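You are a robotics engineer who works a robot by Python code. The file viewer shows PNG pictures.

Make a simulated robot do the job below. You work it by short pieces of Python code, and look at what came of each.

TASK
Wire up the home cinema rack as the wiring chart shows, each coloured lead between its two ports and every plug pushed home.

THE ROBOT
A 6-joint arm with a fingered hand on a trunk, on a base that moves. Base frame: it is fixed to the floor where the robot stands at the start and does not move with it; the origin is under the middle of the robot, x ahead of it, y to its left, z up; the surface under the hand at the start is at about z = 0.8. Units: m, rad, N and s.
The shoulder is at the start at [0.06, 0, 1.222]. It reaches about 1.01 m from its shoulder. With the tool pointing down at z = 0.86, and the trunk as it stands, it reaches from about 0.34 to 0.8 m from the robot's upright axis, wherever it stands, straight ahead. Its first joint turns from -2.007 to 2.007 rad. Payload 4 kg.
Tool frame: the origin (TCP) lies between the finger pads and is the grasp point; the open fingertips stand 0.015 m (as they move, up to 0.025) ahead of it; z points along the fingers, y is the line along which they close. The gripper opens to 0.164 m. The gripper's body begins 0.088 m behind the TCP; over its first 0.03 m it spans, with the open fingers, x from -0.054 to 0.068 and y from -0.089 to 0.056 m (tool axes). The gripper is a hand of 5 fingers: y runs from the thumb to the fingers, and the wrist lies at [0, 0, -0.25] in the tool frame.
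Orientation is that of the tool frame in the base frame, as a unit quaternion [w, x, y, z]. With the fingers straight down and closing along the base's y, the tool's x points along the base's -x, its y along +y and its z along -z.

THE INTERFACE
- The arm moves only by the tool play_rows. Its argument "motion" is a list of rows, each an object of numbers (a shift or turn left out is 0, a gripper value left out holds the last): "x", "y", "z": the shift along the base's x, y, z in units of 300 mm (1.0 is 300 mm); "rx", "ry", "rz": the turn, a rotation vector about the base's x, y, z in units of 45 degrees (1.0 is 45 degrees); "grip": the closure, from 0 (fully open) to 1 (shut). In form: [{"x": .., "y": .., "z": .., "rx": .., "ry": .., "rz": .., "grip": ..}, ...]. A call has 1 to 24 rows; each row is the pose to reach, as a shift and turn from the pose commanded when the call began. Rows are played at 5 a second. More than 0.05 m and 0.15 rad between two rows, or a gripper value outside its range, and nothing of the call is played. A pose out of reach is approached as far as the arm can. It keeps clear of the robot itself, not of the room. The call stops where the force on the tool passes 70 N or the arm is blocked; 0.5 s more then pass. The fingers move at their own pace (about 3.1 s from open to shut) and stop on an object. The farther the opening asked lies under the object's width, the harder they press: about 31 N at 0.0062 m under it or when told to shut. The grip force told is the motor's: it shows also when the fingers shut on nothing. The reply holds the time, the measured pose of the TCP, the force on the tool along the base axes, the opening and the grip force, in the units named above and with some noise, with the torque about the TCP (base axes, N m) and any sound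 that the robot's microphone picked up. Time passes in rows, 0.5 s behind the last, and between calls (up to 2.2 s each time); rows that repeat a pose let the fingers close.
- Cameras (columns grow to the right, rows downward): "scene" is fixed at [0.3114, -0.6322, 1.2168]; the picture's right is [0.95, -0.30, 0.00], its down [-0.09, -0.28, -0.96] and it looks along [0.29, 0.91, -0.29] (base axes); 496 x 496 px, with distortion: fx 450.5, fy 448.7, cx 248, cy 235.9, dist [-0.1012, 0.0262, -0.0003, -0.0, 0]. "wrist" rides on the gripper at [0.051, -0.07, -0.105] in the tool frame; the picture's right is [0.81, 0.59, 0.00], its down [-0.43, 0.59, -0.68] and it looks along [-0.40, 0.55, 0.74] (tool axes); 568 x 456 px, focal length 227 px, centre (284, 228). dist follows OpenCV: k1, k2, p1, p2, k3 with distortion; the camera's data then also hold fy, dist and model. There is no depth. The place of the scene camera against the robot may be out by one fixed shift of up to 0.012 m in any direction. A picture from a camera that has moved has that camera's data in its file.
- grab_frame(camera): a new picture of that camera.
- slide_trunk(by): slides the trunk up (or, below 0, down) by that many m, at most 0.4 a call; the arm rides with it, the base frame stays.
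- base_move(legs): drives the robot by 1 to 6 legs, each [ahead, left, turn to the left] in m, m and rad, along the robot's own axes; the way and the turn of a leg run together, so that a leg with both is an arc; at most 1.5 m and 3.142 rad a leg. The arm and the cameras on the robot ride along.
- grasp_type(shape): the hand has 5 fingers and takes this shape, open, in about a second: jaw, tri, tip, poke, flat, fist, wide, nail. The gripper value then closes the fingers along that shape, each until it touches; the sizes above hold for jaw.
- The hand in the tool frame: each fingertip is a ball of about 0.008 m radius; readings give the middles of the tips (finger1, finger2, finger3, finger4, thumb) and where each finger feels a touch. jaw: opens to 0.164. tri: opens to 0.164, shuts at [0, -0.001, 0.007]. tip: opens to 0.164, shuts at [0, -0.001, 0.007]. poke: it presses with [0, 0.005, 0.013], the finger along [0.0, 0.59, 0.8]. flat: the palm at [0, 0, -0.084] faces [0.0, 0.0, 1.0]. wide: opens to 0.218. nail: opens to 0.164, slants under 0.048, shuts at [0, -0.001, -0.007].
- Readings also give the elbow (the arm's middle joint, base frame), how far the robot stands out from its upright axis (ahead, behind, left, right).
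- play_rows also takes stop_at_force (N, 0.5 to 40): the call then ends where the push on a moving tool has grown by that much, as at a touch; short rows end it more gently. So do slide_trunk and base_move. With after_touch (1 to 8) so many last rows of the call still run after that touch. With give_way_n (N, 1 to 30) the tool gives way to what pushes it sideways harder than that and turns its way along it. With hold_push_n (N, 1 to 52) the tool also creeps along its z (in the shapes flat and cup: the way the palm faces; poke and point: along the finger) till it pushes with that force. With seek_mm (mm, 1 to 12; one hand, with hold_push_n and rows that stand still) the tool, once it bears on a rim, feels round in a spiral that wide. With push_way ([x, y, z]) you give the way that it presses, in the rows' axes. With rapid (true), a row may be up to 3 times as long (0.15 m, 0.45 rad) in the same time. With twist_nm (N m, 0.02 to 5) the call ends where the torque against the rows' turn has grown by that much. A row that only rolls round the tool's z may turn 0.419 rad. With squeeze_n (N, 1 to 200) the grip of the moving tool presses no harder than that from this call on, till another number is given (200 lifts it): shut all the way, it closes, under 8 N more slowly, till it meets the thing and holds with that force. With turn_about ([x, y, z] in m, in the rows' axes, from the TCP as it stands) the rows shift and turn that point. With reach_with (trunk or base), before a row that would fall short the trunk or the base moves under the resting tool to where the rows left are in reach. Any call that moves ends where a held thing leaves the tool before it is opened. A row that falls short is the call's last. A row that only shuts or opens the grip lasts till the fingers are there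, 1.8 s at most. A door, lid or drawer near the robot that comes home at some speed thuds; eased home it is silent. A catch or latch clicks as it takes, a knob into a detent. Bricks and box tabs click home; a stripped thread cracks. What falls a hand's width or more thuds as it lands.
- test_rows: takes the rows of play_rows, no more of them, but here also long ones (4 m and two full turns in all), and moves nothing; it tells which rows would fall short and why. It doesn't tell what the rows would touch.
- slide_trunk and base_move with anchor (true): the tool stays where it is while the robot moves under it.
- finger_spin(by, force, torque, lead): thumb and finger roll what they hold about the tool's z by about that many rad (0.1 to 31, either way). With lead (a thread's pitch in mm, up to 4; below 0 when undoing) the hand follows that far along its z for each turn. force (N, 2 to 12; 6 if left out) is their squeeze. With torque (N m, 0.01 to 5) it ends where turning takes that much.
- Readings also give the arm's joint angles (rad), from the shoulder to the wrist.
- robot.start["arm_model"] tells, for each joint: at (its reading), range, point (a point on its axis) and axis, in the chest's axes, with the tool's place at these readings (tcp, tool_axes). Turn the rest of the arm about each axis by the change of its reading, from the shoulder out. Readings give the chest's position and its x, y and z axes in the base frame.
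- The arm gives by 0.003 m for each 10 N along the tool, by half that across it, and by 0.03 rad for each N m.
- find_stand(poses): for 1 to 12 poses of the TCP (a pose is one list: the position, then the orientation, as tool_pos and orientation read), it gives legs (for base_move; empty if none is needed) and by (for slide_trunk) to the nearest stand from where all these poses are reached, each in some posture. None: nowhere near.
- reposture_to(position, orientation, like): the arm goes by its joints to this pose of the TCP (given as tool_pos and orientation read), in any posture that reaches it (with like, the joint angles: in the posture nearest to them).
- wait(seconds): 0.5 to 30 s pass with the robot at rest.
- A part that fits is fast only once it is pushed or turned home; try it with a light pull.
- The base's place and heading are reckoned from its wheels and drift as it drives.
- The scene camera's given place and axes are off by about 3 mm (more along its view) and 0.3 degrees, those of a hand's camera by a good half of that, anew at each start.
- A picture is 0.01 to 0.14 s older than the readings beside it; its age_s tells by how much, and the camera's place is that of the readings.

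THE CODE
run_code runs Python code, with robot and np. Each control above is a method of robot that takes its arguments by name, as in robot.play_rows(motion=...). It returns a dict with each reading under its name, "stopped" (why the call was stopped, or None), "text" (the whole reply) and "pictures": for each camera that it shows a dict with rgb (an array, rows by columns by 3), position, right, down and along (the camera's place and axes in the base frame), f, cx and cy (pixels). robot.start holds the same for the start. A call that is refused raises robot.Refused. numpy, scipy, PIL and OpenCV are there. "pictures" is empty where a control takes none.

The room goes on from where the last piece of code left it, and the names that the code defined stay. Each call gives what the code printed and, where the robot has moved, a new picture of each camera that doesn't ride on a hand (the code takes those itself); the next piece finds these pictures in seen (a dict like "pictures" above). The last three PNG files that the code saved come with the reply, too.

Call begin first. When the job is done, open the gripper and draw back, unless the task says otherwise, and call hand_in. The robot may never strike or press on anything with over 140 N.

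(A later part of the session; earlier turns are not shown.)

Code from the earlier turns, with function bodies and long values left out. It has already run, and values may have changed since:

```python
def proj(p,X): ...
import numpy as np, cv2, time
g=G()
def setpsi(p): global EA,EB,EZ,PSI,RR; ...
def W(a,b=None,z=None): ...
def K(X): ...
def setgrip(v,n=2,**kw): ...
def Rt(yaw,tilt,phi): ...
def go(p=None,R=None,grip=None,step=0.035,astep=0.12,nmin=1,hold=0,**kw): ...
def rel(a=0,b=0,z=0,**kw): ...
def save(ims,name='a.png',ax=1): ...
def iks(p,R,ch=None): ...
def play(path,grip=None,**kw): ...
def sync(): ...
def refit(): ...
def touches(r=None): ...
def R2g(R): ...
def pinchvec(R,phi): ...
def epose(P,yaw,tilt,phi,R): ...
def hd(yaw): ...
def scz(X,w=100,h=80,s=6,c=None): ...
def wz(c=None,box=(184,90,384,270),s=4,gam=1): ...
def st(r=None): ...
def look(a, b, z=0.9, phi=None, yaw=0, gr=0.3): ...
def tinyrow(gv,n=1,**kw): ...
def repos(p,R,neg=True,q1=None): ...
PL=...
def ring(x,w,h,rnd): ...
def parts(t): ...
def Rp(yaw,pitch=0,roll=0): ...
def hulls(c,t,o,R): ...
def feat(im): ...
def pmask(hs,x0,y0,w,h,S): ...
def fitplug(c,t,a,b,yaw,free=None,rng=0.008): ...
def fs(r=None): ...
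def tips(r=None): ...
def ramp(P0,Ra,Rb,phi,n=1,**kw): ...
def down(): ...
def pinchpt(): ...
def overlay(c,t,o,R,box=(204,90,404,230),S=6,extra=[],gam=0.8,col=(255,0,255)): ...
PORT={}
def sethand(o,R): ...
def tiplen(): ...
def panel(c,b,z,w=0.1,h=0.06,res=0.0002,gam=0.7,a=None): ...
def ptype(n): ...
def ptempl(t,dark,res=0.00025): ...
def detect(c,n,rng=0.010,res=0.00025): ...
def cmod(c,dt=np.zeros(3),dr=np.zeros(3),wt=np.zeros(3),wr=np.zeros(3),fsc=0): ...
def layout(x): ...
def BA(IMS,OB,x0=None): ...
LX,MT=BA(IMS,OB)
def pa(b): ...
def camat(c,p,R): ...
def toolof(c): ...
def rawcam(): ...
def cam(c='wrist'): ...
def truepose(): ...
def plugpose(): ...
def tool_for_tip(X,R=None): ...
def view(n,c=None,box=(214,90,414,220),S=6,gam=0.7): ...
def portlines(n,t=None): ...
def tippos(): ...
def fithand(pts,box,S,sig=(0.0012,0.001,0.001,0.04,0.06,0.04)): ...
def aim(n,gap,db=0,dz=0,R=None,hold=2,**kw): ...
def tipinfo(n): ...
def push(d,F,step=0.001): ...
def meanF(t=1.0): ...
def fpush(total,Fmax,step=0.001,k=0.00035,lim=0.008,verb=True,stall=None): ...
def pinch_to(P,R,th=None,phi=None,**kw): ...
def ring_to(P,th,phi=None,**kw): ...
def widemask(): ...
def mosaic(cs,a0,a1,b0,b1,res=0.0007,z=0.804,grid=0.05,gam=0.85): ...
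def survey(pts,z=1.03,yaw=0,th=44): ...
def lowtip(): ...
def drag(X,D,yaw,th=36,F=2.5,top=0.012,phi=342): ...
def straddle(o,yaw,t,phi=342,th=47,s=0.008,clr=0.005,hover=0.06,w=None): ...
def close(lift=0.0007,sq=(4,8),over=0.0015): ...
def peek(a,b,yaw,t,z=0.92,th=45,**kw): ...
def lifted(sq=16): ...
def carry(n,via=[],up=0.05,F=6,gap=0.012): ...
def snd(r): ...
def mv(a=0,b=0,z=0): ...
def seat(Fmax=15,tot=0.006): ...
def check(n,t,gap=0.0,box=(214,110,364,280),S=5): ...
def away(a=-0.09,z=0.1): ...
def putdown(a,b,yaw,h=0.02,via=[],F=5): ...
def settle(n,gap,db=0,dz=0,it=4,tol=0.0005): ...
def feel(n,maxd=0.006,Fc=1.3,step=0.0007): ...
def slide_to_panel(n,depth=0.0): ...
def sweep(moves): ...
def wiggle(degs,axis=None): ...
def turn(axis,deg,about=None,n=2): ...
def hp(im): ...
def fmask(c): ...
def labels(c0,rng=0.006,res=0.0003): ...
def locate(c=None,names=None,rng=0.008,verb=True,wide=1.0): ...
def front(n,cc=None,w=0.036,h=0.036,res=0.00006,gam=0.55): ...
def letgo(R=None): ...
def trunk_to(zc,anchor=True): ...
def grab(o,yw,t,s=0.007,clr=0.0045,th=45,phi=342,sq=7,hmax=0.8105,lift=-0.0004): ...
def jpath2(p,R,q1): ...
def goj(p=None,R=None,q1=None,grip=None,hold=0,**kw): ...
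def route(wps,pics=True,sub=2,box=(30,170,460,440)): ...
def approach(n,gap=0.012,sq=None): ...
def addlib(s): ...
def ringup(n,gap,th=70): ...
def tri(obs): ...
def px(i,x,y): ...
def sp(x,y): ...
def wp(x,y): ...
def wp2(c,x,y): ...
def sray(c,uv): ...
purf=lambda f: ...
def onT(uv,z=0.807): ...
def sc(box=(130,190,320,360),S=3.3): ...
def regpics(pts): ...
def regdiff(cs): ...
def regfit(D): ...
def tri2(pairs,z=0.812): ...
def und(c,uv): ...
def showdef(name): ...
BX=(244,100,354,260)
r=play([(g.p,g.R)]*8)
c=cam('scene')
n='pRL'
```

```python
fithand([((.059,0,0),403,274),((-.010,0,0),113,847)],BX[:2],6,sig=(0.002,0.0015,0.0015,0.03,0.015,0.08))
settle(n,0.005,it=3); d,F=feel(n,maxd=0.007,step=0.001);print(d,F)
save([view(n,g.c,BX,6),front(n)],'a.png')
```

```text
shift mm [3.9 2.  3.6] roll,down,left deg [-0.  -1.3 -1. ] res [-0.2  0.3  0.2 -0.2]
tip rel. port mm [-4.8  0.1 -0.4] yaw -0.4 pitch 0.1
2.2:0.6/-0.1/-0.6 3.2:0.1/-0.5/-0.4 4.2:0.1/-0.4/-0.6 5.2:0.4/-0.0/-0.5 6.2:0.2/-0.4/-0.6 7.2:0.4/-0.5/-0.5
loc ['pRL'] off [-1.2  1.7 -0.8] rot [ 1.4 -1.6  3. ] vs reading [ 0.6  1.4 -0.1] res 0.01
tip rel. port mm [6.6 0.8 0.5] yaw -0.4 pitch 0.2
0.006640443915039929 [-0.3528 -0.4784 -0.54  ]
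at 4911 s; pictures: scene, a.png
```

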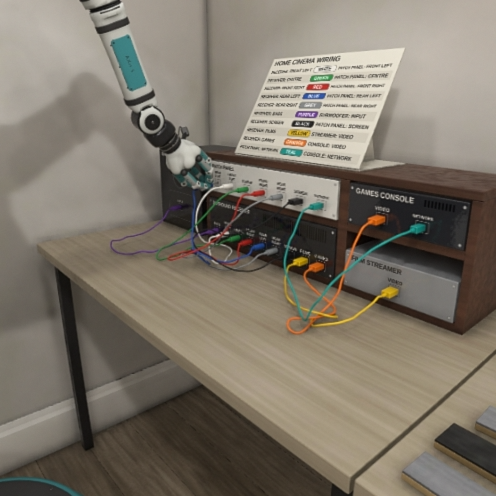

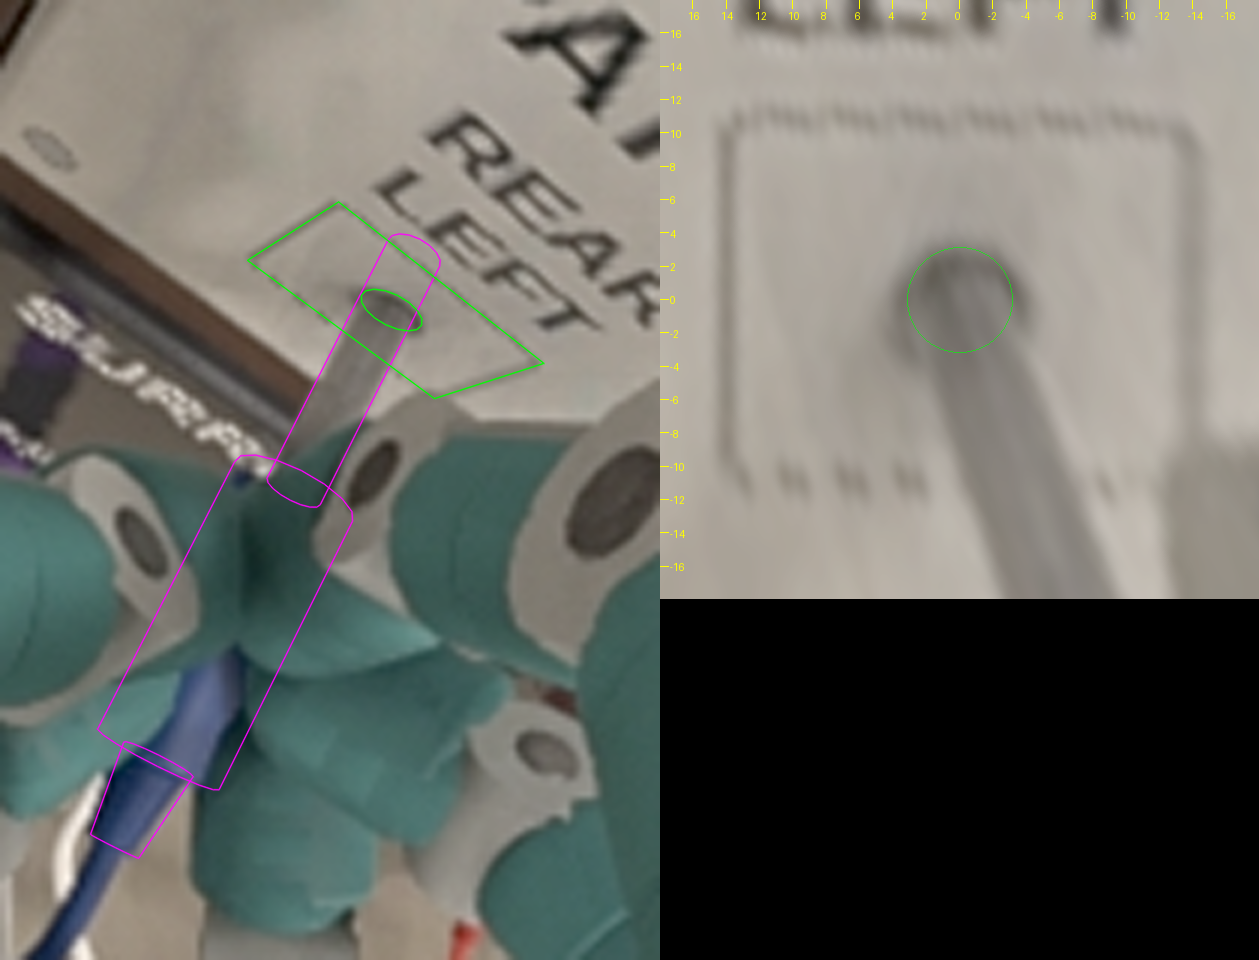

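```python
gap=inpart(n,0.018,Fm=6.5)
```

```text
1:0.7/-0.3/-0.2 3:2.6/-0.2/-0.0 4:4.6/-0.1/0.1 6:6.6/-0.5/1.0 lat [0. 0.]
loc ['prl'] off [-3.4  1.7 -1. ] rot [ 1.  -1.9  2.8] vs reading [ 0.2 -0.4  0.2] res 0.01
tip rel. port mm [10.1  0.7  0.3] yaw -0.4 pitch 0.2
op 0.0187 gf 9.3 R [10.  8. 15. 14. 11.] z [1. 2. 4. 4. 2.] ang [ -21.   52.  109. -152.  -92.] F [-6.6 -0.5  1. ] {2: [-5, 10, 7], 3: [-10, -4, 8]}
gap 0.0214
op 0.0361 gf 0.1 R [25. 27. 28. 26. 27.] z [7. 7. 7. 7. 6.] ang [ -20.   56.  126. -164.  -91.] F [ 0.1 -0.1  0.2] {}
loc ['pRL'] off [-0.9  2.1 -0.5] rot [ 1.7 -3.3  3.9] vs reading [1.3 1.  0.5] res 0.02
at 4922 s; pictures: scene, a.png
```

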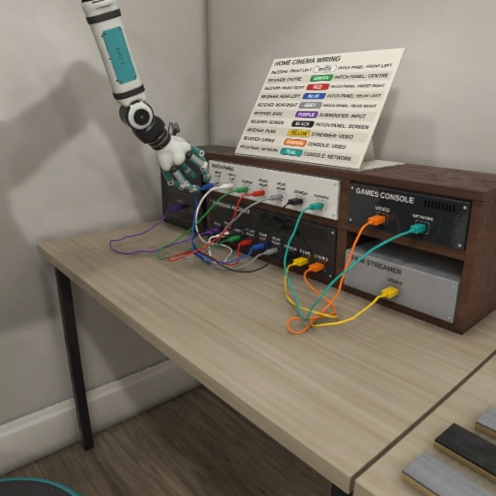

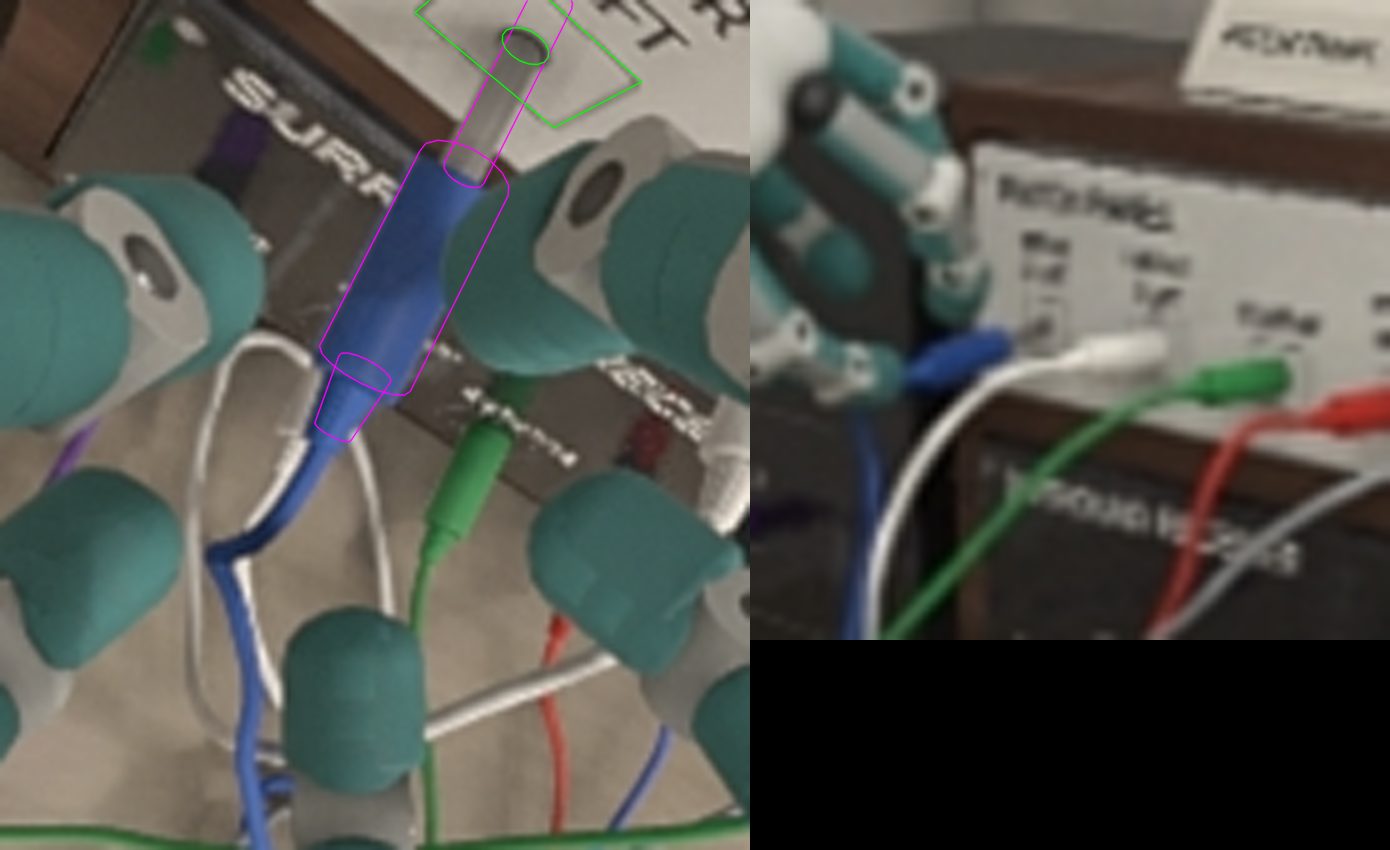

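```python
for n_ in ['ring_to','check','unring','fpush']: showdef(n_)
c=cam('scene');u,v=proj(c,W(PORT[n])).astype(int)
im=cv2.resize(c['rgb'][v-20:v+30,u-35:u+25],None,fx=16,fy=16,interpolation=cv2.INTER_CUBIC)
for nn,gp in (('pRL',gap),('pFL',0)):
    for d_ in (0,gp,gp+0.032,gp+0.042):
        for dz in (0,-0.005,-0.01):
            x,y=(proj(c,W(PORT[nn]+[-d_,0,dz]))-[u-35,v-20])*16-0.5
            cv2.circle(im,(int(x),int(y)),3,(255,255,0) if dz==0 else (255,0,255),-1)
save([im],'a.png')
```

```text
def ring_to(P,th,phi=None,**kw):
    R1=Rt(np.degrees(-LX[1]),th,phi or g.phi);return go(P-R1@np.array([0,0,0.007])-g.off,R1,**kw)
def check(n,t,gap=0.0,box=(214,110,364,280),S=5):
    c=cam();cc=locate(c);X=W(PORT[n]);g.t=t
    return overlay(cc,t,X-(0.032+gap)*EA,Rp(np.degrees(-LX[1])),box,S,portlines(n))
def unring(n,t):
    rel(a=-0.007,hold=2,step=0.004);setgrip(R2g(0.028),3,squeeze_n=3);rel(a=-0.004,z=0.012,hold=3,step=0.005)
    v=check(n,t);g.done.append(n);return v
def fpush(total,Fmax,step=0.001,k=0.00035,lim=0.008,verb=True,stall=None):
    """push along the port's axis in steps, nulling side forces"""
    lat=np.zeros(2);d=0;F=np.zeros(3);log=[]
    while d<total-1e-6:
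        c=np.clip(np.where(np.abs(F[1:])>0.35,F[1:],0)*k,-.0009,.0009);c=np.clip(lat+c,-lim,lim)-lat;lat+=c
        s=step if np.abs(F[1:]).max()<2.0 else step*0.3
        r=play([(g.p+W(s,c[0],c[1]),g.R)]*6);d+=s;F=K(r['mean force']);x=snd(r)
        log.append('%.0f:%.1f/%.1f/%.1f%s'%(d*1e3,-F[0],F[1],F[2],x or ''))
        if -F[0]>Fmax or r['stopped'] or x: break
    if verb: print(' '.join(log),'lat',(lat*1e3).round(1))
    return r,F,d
at 4922 s; pictures: a.png
```

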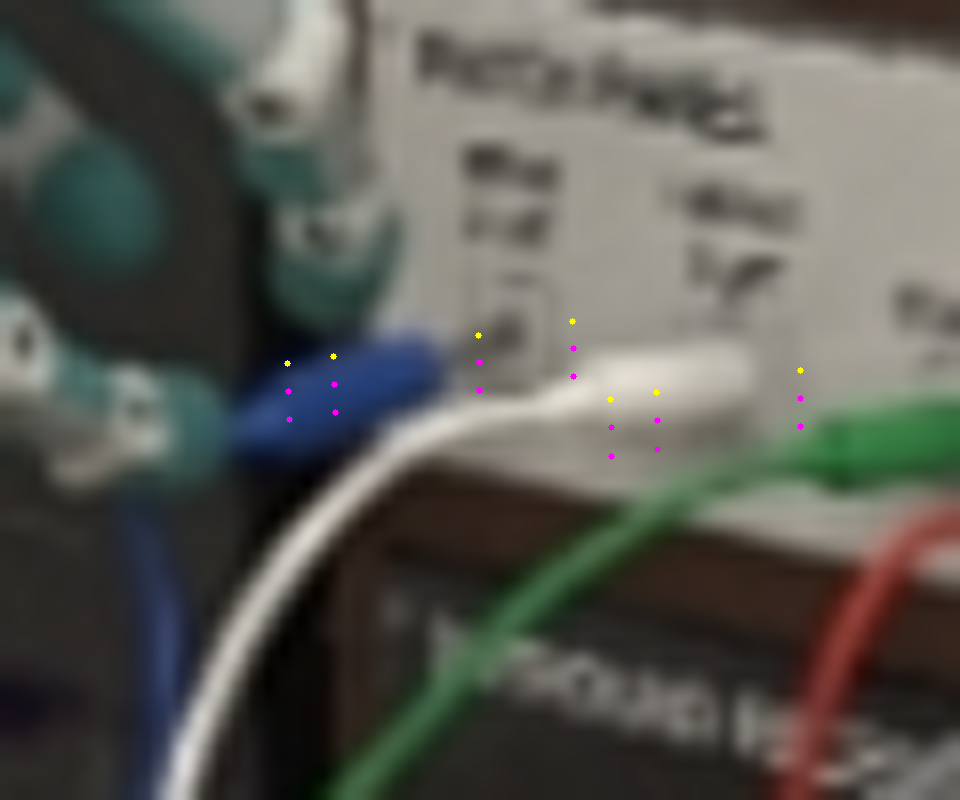

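```python
rear=W(PORT[n])-(0.032+gap-0.001)*EA;P=rear-0.0125*EA
ring_to(P+[0,0,0.006],70,hold=2,stop_at_force=4);ring_to(P-[0,0,0.009],70,hold=3,step=0.005)
locate(verb=False);ring_to(P-[0,0,0.009],70,hold=2,step=0.005);fs()
v0=wz(None,(214,130,374,300),4)
setgrip(R2g(0.016),3,squeeze_n=2);fs()
save([v0,wz(None,(214,130,374,300),4),scz(W(PORT[n]),80,80,8)],'a.png')
```

```text
op 0.0457 gf 0.0 R [31. 32. 32. 32. 32.] z [7. 6. 6. 7. 6.] ang [ -18.   54.  124. -161.  -88.] F [ 0.4 -0.   0.1] {}
op 0.0154 gf 0.0 R [16. 16. 16. 16. 16.] z [8. 6. 6. 7. 7.] ang [ -19.   54.  126. -160.  -94.] F [-0.   0.1  0. ] {}
at 4927 s; pictures: scene, a.png
```

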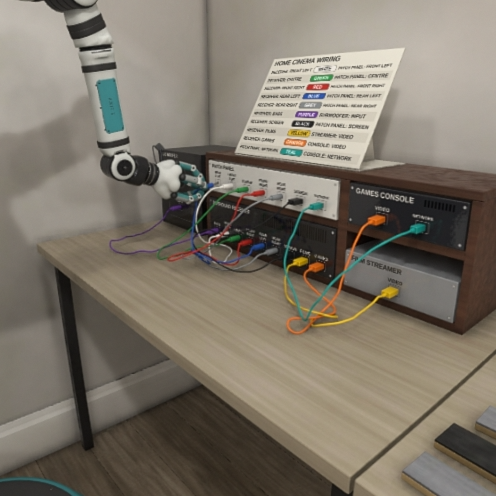

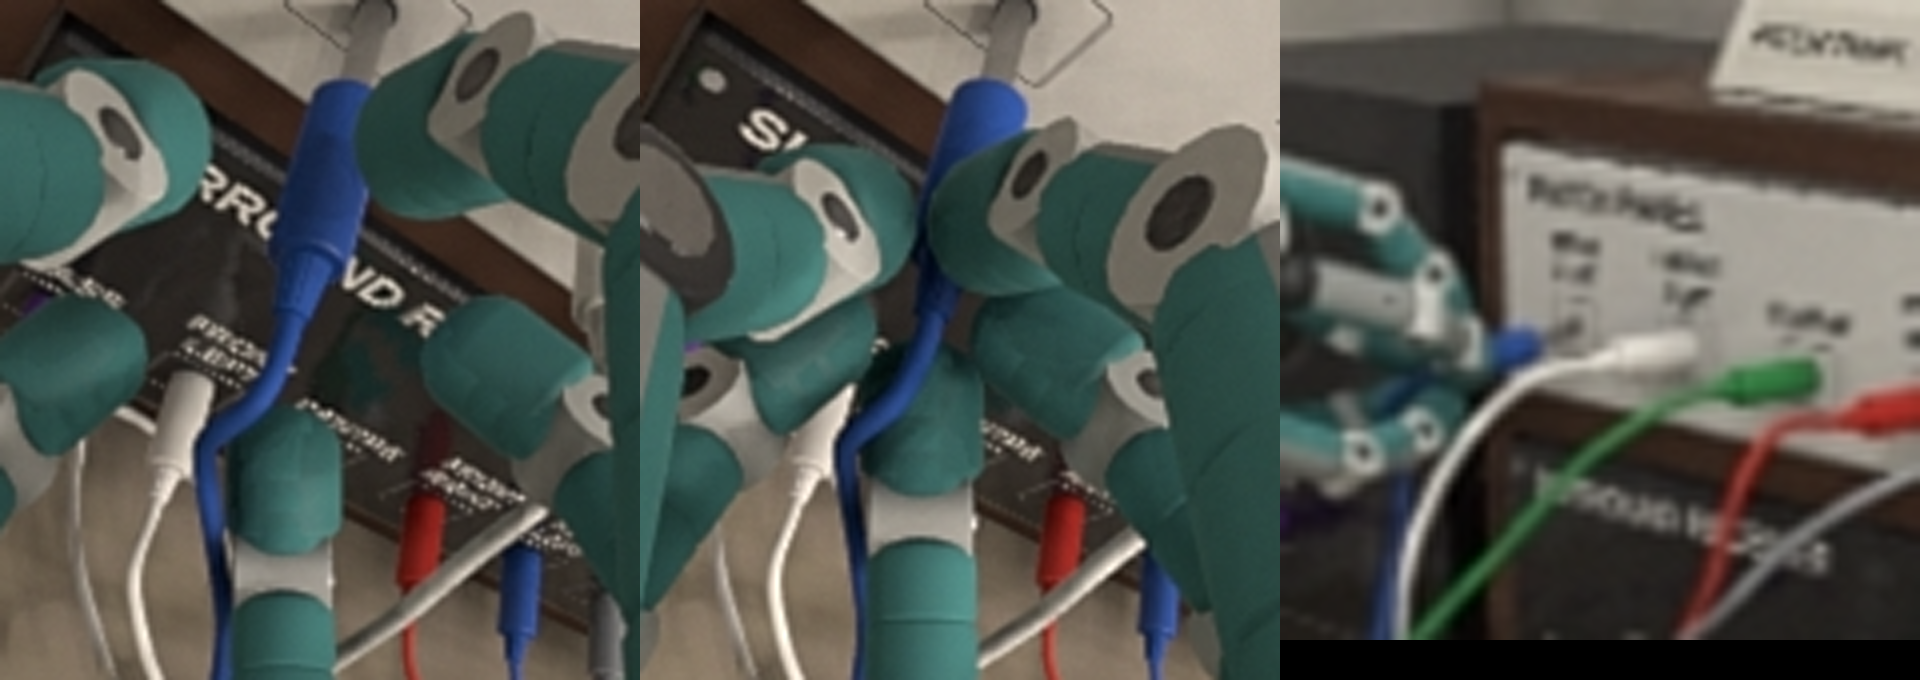

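```python
setgrip(1.0,2,squeeze_n=3);fs()
for i in range(3):
    r=play([(g.p+W(0.0002,0,0.0028),g.R)]*6);print(K(r['mean force']).round(1))
fs();save([wz(None,(214,110,374,280),4),scz(W(PORT[n]),80,80,8)],'a.png')
```

```text
op 0.0001 gf 3.5 R [ 9. 10. 10.  9.  7.] z [12. 10. 13. 12.  9.] ang [ -22.   58.  129. -172.  -94.] F [-3.6 -0.3  0.9] {0: [8, -2, 15], 1: [3, 3, 10], 2: [-2, 3, 13], 3: [-3, 0, 13], 4: [1, -3, 11]}
[-8.1 -1.7  0.9]
[-7.2  0.1  1. ]
[-6.7 -0.3  0.2]
op 0.0001 gf 2.9 R [8. 8. 9. 8. 8.] z [11. 11. 11. 11.  9.] ang [ -21.   61.  129. -158.  -91.] F [-6.7 -0.3  0.2] {0: [4, -3, 13], 1: [2, 2, 12], 2: [-3, 3, 14], 3: [-5, -3, 13], 4: [0, -5, 11]}
at 4933 s; pictures: scene, a.png
```

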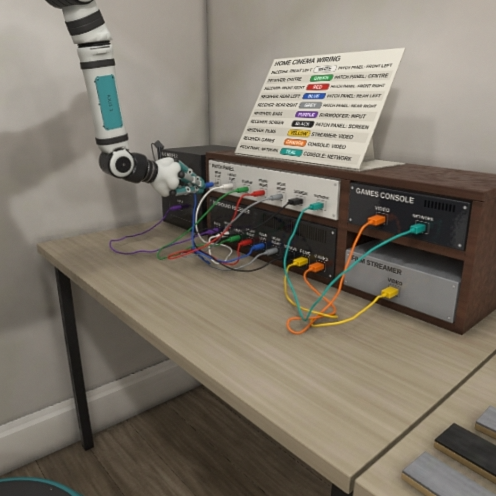

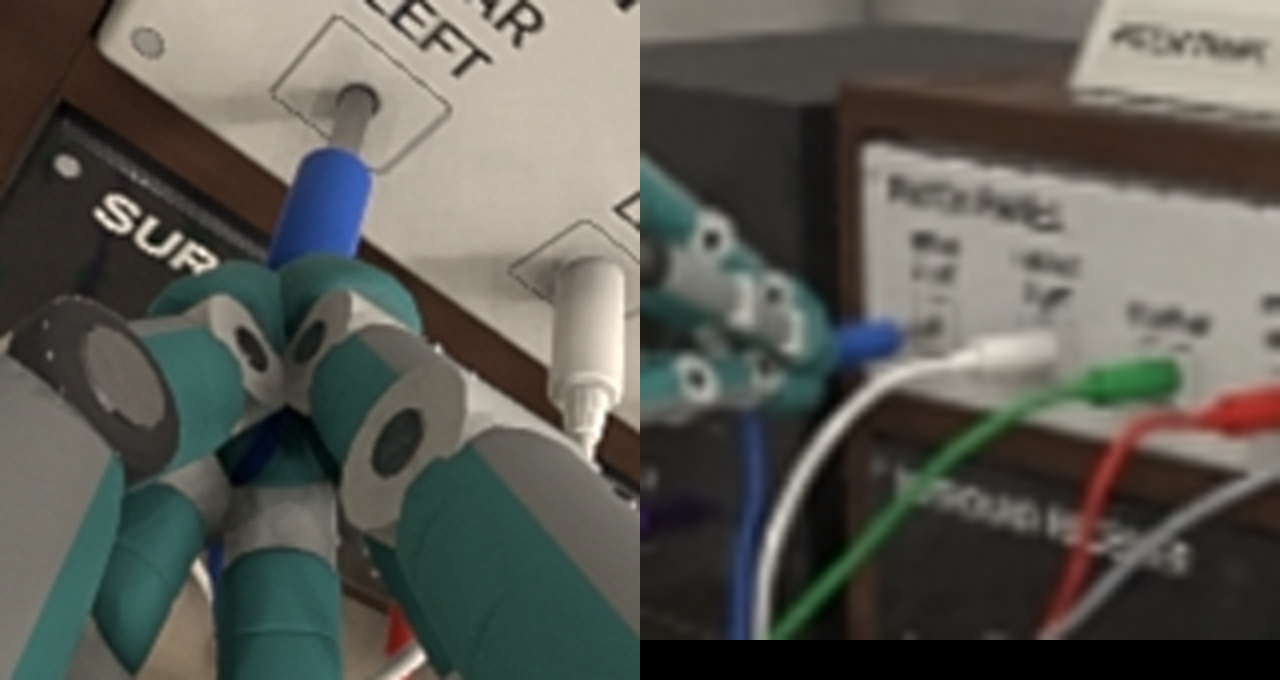

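```python
ok=home(n,'jack',tot=0.03,step=0.0014,lim=0.004,k=0.0002);print(ok)
```

```text
1:6.6/-0.2/0.7 3:8.3/-0.1/0.7 4:10.7/0.2/1.1 6:6.4/-0.0/1.0 7:8.8/-0.5/1.9 8:9.1/-0.6/1.7 10:12.4/-0.3/1.9 11:13.6/-0.6/2.4 12:11.4/-0.3/0.6 13:12.7/-0.1/1.7 14:14.9/-0.3/2.4 15:11.0/-0.4/0.8 16:10.0/-0.0/0.5 18:11.3/-0.1/1.6 19:10.3/-0.3/0.4 20:9.3/0.1/0.2snap lat [-0.4  3.8]
1:11.5/-0.4/0.3 2:12.0/-0.8/-0.1 3:13.0/0.4/0.5 4:15.4/0.3/2.1 4:16.9/-0.7/1.0 5:16.7/-0.8/1.1 6:18.0/0.1/1.1 lat [-0.2  0.5]
op 0.0001 gf 2.4 R [8. 8. 9. 9. 8.] z [11. 11. 11. 11.  9.] ang [ -14.   61.  129. -154.  -91.] F [-18.    0.1   1.1] {0: [4, -2, 13], 1: [1, 2, 13], 2: [-2, 2, 13], 3: [-5, -2, 12], 4: [0, -3, 11]}
loc ['prl'] off [-1.7  2.1 -0.1] rot [-0.5 -2.2  4. ] vs reading [1.1 0.3 2. ] res 0.03
True
at 4967 s; pictures: scene, a.png
```

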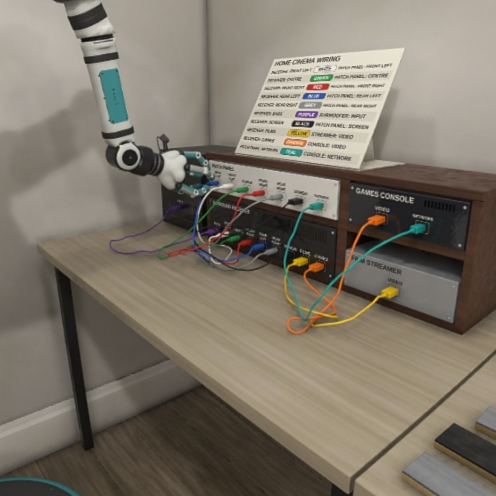

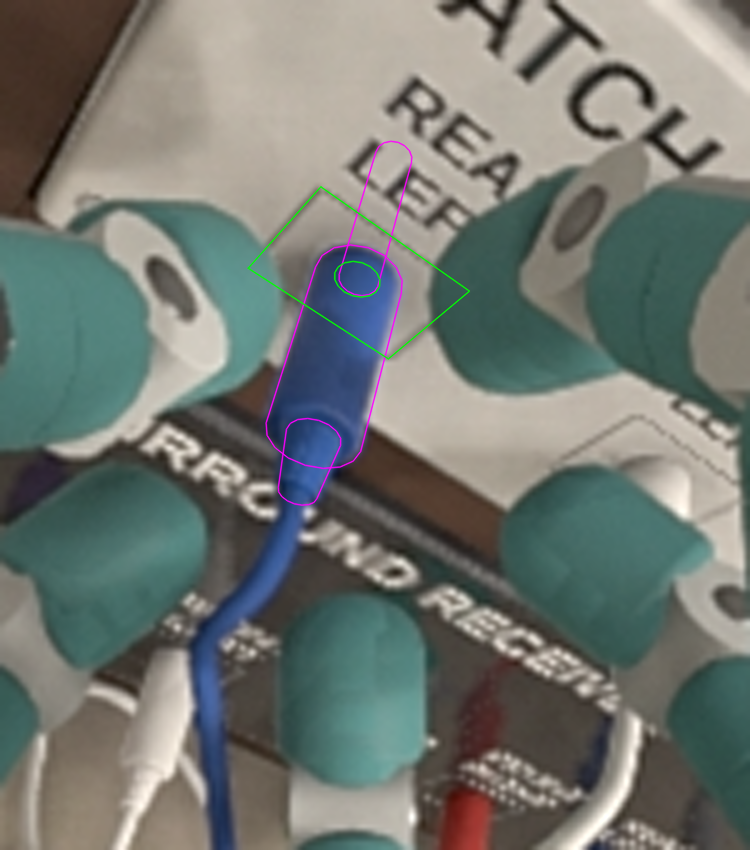

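```python
rel(a=-0.03,z=0.03,step=0.01,stop_at_force=4); go(W(0.60,0.31,1.10),Rt(0,45,342),stop_at_force=5);st()
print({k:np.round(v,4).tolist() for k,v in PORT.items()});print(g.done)
for n_ in ['locate','ptype','overlay','portlines','view']: showdef(n_)
c=cam('scene');save([cv2.resize(c['rgb'][160:350,100:480],None,fx=5,fy=5,interpolation=cv2.INTER_CUBIC)],'a.png')
```

```text
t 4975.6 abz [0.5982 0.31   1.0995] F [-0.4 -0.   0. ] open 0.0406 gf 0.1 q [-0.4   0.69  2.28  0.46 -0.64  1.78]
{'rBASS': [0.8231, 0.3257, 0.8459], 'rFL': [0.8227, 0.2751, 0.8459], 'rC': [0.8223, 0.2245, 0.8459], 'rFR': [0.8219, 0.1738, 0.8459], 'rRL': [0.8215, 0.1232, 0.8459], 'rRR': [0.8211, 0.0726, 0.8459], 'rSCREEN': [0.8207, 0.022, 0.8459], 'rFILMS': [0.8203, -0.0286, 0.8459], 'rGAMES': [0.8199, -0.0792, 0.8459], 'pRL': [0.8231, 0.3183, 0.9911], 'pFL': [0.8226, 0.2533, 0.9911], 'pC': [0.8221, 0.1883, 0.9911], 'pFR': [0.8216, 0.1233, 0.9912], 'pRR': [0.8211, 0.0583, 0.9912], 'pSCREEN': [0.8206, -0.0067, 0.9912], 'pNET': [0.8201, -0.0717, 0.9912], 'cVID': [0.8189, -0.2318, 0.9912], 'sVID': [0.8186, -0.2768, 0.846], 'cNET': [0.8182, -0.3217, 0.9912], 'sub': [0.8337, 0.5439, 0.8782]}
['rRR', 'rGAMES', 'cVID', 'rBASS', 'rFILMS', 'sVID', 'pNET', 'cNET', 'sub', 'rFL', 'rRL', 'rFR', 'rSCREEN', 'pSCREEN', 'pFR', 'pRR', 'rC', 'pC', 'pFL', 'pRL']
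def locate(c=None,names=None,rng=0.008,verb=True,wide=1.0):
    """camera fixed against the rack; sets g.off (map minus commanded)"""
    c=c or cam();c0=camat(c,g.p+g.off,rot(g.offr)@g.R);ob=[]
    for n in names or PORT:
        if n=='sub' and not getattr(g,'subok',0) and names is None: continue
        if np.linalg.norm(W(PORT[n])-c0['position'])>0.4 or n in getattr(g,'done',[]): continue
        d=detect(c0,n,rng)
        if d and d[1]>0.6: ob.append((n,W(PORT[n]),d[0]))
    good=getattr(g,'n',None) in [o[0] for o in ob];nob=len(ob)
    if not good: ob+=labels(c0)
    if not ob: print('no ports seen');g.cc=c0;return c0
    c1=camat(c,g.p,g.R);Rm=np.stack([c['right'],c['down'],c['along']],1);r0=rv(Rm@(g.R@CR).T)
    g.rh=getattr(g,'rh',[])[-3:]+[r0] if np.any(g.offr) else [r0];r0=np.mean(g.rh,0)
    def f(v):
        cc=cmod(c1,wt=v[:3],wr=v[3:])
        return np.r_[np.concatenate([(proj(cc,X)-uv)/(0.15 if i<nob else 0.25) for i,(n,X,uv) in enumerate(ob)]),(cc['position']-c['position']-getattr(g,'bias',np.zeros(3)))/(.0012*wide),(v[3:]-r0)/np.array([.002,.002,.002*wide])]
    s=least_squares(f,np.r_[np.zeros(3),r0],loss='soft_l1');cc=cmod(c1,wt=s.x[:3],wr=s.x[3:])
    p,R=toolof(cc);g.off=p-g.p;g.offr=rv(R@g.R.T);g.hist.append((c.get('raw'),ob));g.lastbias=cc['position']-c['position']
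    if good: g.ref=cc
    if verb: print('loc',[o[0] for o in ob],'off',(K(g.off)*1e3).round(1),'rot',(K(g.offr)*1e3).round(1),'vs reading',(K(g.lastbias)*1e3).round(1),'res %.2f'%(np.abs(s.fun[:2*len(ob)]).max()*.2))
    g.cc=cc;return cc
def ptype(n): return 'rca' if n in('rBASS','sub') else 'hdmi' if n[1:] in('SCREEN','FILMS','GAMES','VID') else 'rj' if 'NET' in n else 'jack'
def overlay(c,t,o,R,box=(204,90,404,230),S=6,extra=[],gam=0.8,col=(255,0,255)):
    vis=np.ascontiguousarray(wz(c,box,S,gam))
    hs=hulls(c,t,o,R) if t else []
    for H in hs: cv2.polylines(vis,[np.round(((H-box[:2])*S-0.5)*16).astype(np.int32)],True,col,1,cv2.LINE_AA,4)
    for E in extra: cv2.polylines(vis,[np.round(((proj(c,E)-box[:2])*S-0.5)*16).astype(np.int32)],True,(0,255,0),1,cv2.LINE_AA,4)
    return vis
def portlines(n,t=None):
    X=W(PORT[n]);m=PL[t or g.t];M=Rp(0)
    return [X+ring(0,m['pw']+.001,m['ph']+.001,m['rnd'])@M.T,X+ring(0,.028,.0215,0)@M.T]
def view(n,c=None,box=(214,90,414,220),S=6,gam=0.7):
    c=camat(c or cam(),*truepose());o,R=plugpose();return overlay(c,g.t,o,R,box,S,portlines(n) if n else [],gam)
at 4976 s; pictures: scene, a.png
```

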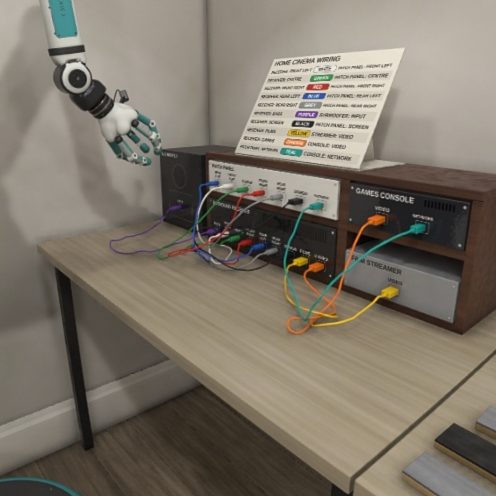

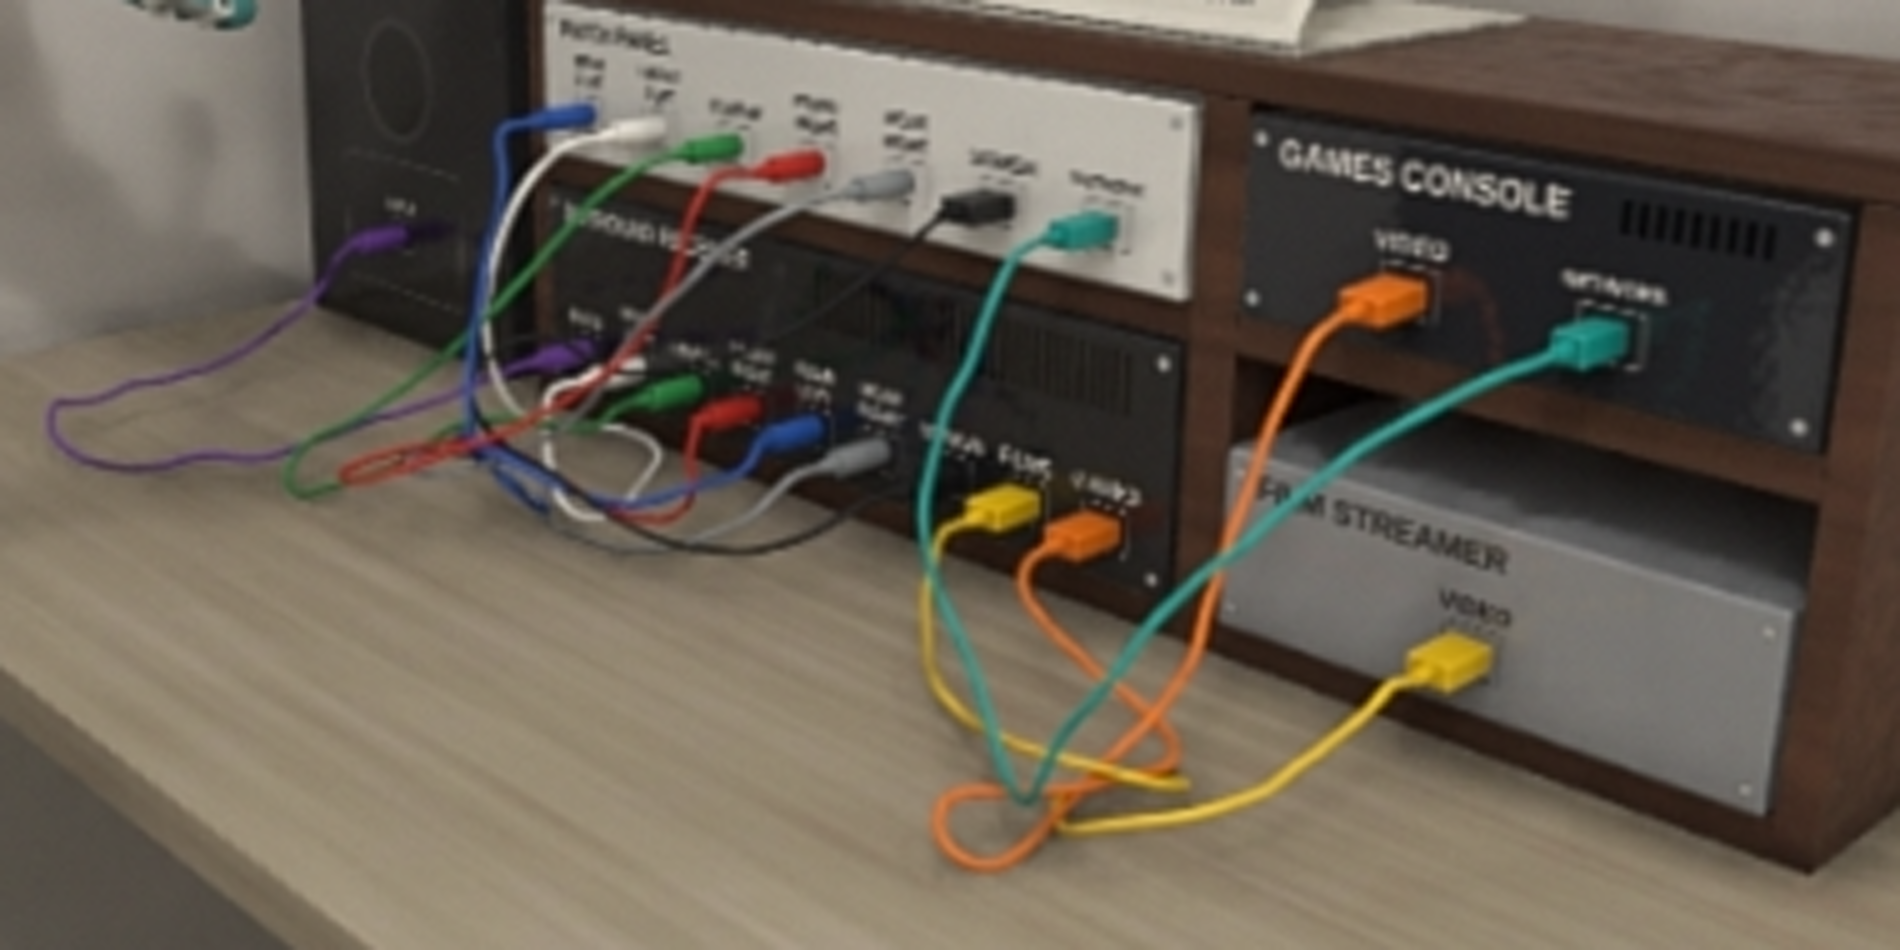

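```python
trunk_to(1.36)
g.off=np.zeros(3);g.offr=np.zeros(3);g.n=None
INS={}
for nn in ['pRL','pFL','pC','pFR','pRR','pSCREEN','pNET']:
    b=PORT[nn][1]
    r=goj(W(0.745,b,1.045),Rt(0,45,342),hold=3,stop_at_force=3)
    if r['stopped']: break
    c=cam();cc=locate(c);INS[nn]=cc
def crop(nn,cc,half=30,S=8,gap=0.0):
    X=W(PORT[nn]);t=ptype(nn);u,v=proj(cc,X-0.016*EA).astype(int);u=int(np.clip(u,half,568-half));v=int(np.clip(v,half,456-half))
    box=(u-half,v-half,u+half,v+half)
    im=overlay(cc,t,X-(PL[t]['L']+gap)*EA,Rp(np.degrees(-LX[1])),box,S,portlines(nn,t)[1:])
    cv2.putText(im,nn,(5,20),0,0.7,(255,255,0),2);return im
ims=[crop(k,v,40,6) for k,v in INS.items()]
save([np.vstack([np.hstack(ims[:4]),np.hstack(ims[4:]+[ims[0]*0])])],'a.png');print({k:PL[k] for k in PL})
```

```text
no ports seen
no ports seen
no ports seen
no ports seen
no ports seen
no ports seen
no ports seen
{'jack': {'w': 0.014, 'h': 0.014, 'L': 0.032, 'pw': 0.0063, 'ph': 0.0063, 'pl': 0.03, 'rnd': 1}, 'rca': {'w': 0.013, 'h': 0.013, 'L': 0.032, 'pw': 0.0032, 'ph': 0.0032, 'pl': 0.012, 'rnd': 1}, 'hdmi': {'w': 0.0205, 'h': 0.011, 'L': 0.032, 'pw': 0.014, 'ph': 0.0045, 'pl': 0.009, 'rnd': 0}, 'rj': {'w': 0.0135, 'h': 0.012, 'L': 0.032, 'pw': 0.0117, 'ph': 0.008, 'pl': 0.012, 'rnd': 0}}
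at 5005 s; pictures: scene, a.png
```

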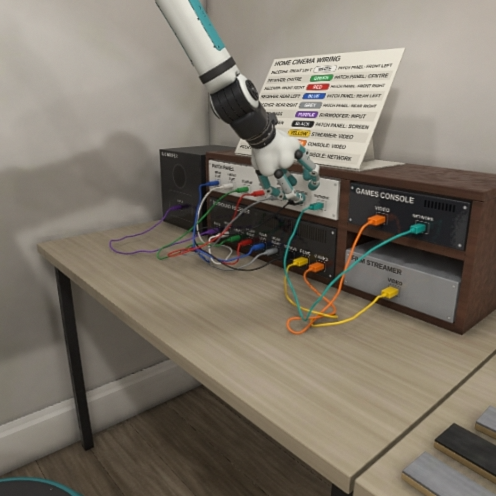

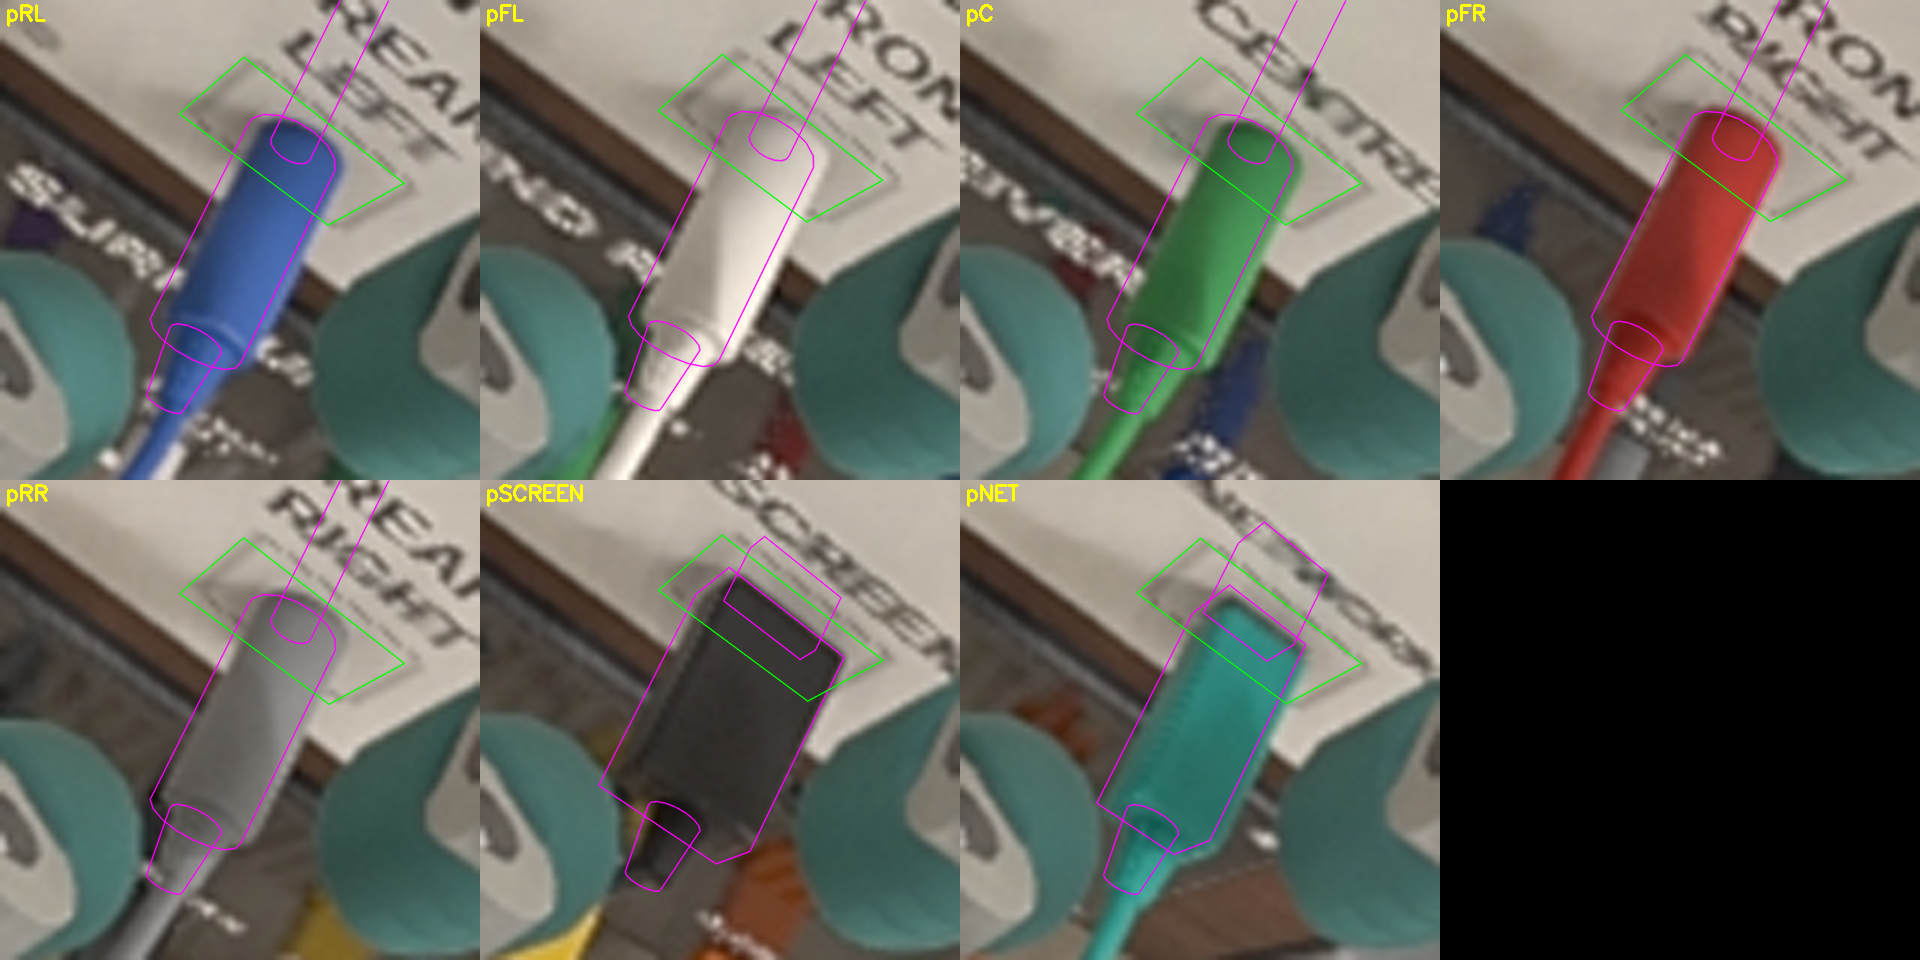

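```python
for nn in ['cVID','cNET']:
    b=PORT[nn][1];print(nn,[q.round(2) for q in iks(W(0.745,b,1.045),Rt(0,45,342))][:2])
vn=wz(INS['pNET'],(270,120,340,200),10,0.8)
for nn in ['cVID','cNET']:
    b=PORT[nn][1]
    try: r=goj(W(0.745,b,1.045),Rt(0,45,342),hold=3,stop_at_force=3)
    except RuntimeError as e: print(e);break
    if r['stopped']: break
    c=cam();cc=locate(c);INS[nn]=cc
st()
save([crop(k,INS[k],40,8) for k in ('pNET','cVID','cNET') if k in INS],'a.png')
```

```text
cVID [array([ 0.68,  1.07,  0.  ,  1.33,  1.41,  0.48, -0.04])]
cNET [array([ 0.78,  1.24,  0.  ,  0.99, -2.04, -0.6 , -2.9 ]), array([0.78, 1.24, 0.  , 0.99, 1.1 , 0.6 , 0.24])]
path not ok {'err': np.float64(0.0596), 'jump': np.float64(1.76), 'marg': np.float64(0.0), 'sing': np.float64(0.07), 'q': array([ 0.68,  1.07,  0.  ,  1.33,  1.41,  0.48, -0.04])} {'err': np.float64(0.0), 'jump': np.float64(0.21), 'marg': np.float64(0.63), 'sing': np.float64(0.01), 'q': array([ 0.68,  1.07,  0.  ,  1.33,  1.41,  0.48, -0.04])} [ 0.6835  1.0712  0.      1.3325  1.4138  0.475  -0.0413] (array([ 0.6886, -0.2318,  1.0043]), array([ 0.7453, -0.1075,  1.045 ]))
t 5004.9 abz [ 0.7452 -0.0713  1.0452] F [-0.4 -0.1  0.5] open 0.0406 gf 0.1 q [ 0.46  0.9   1.7  -1.05 -0.37  2.56]
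at 5005 s; pictures: a.png
```

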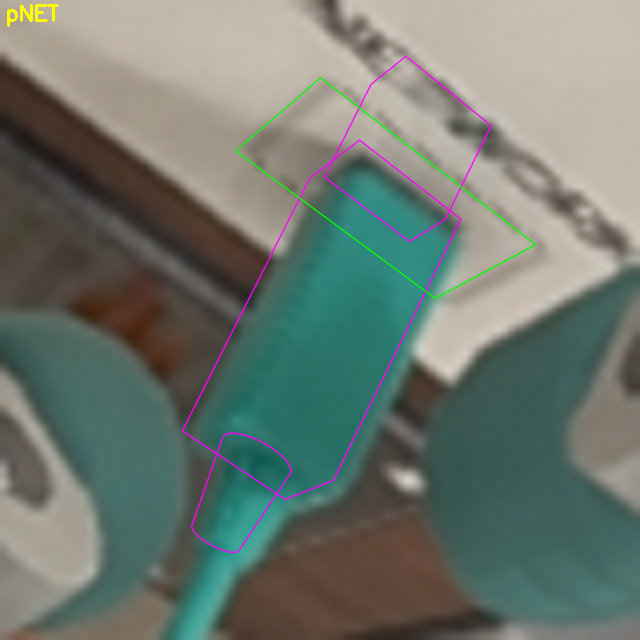

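```python
go(W(0.72,-0.072,1.07),stop_at_force=3)
goj(W(0.745,-0.072,1.05),Rt(-10,20,342),hold=3,stop_at_force=3);st()
c=cam();print(K(c['position']));cc=locate(c);INS['top1']=cc
save([cv2.resize(c['rgb'],None,fx=2,fy=2,interpolation=cv2.INTER_CUBIC),crop('pNET',cc,35,11)],'a.png')
```

```text
t 5013.0 abz [ 0.7449 -0.0728  1.0489] F [0.4 0.2 0.2] open 0.0406 gf 0.1 q [0.37 0.93 1.43 0.15 0.45 1.56]
[ 0.7811 -0.0261  1.1711]
no ports seen
at 5013 s; pictures: scene, a.png
```

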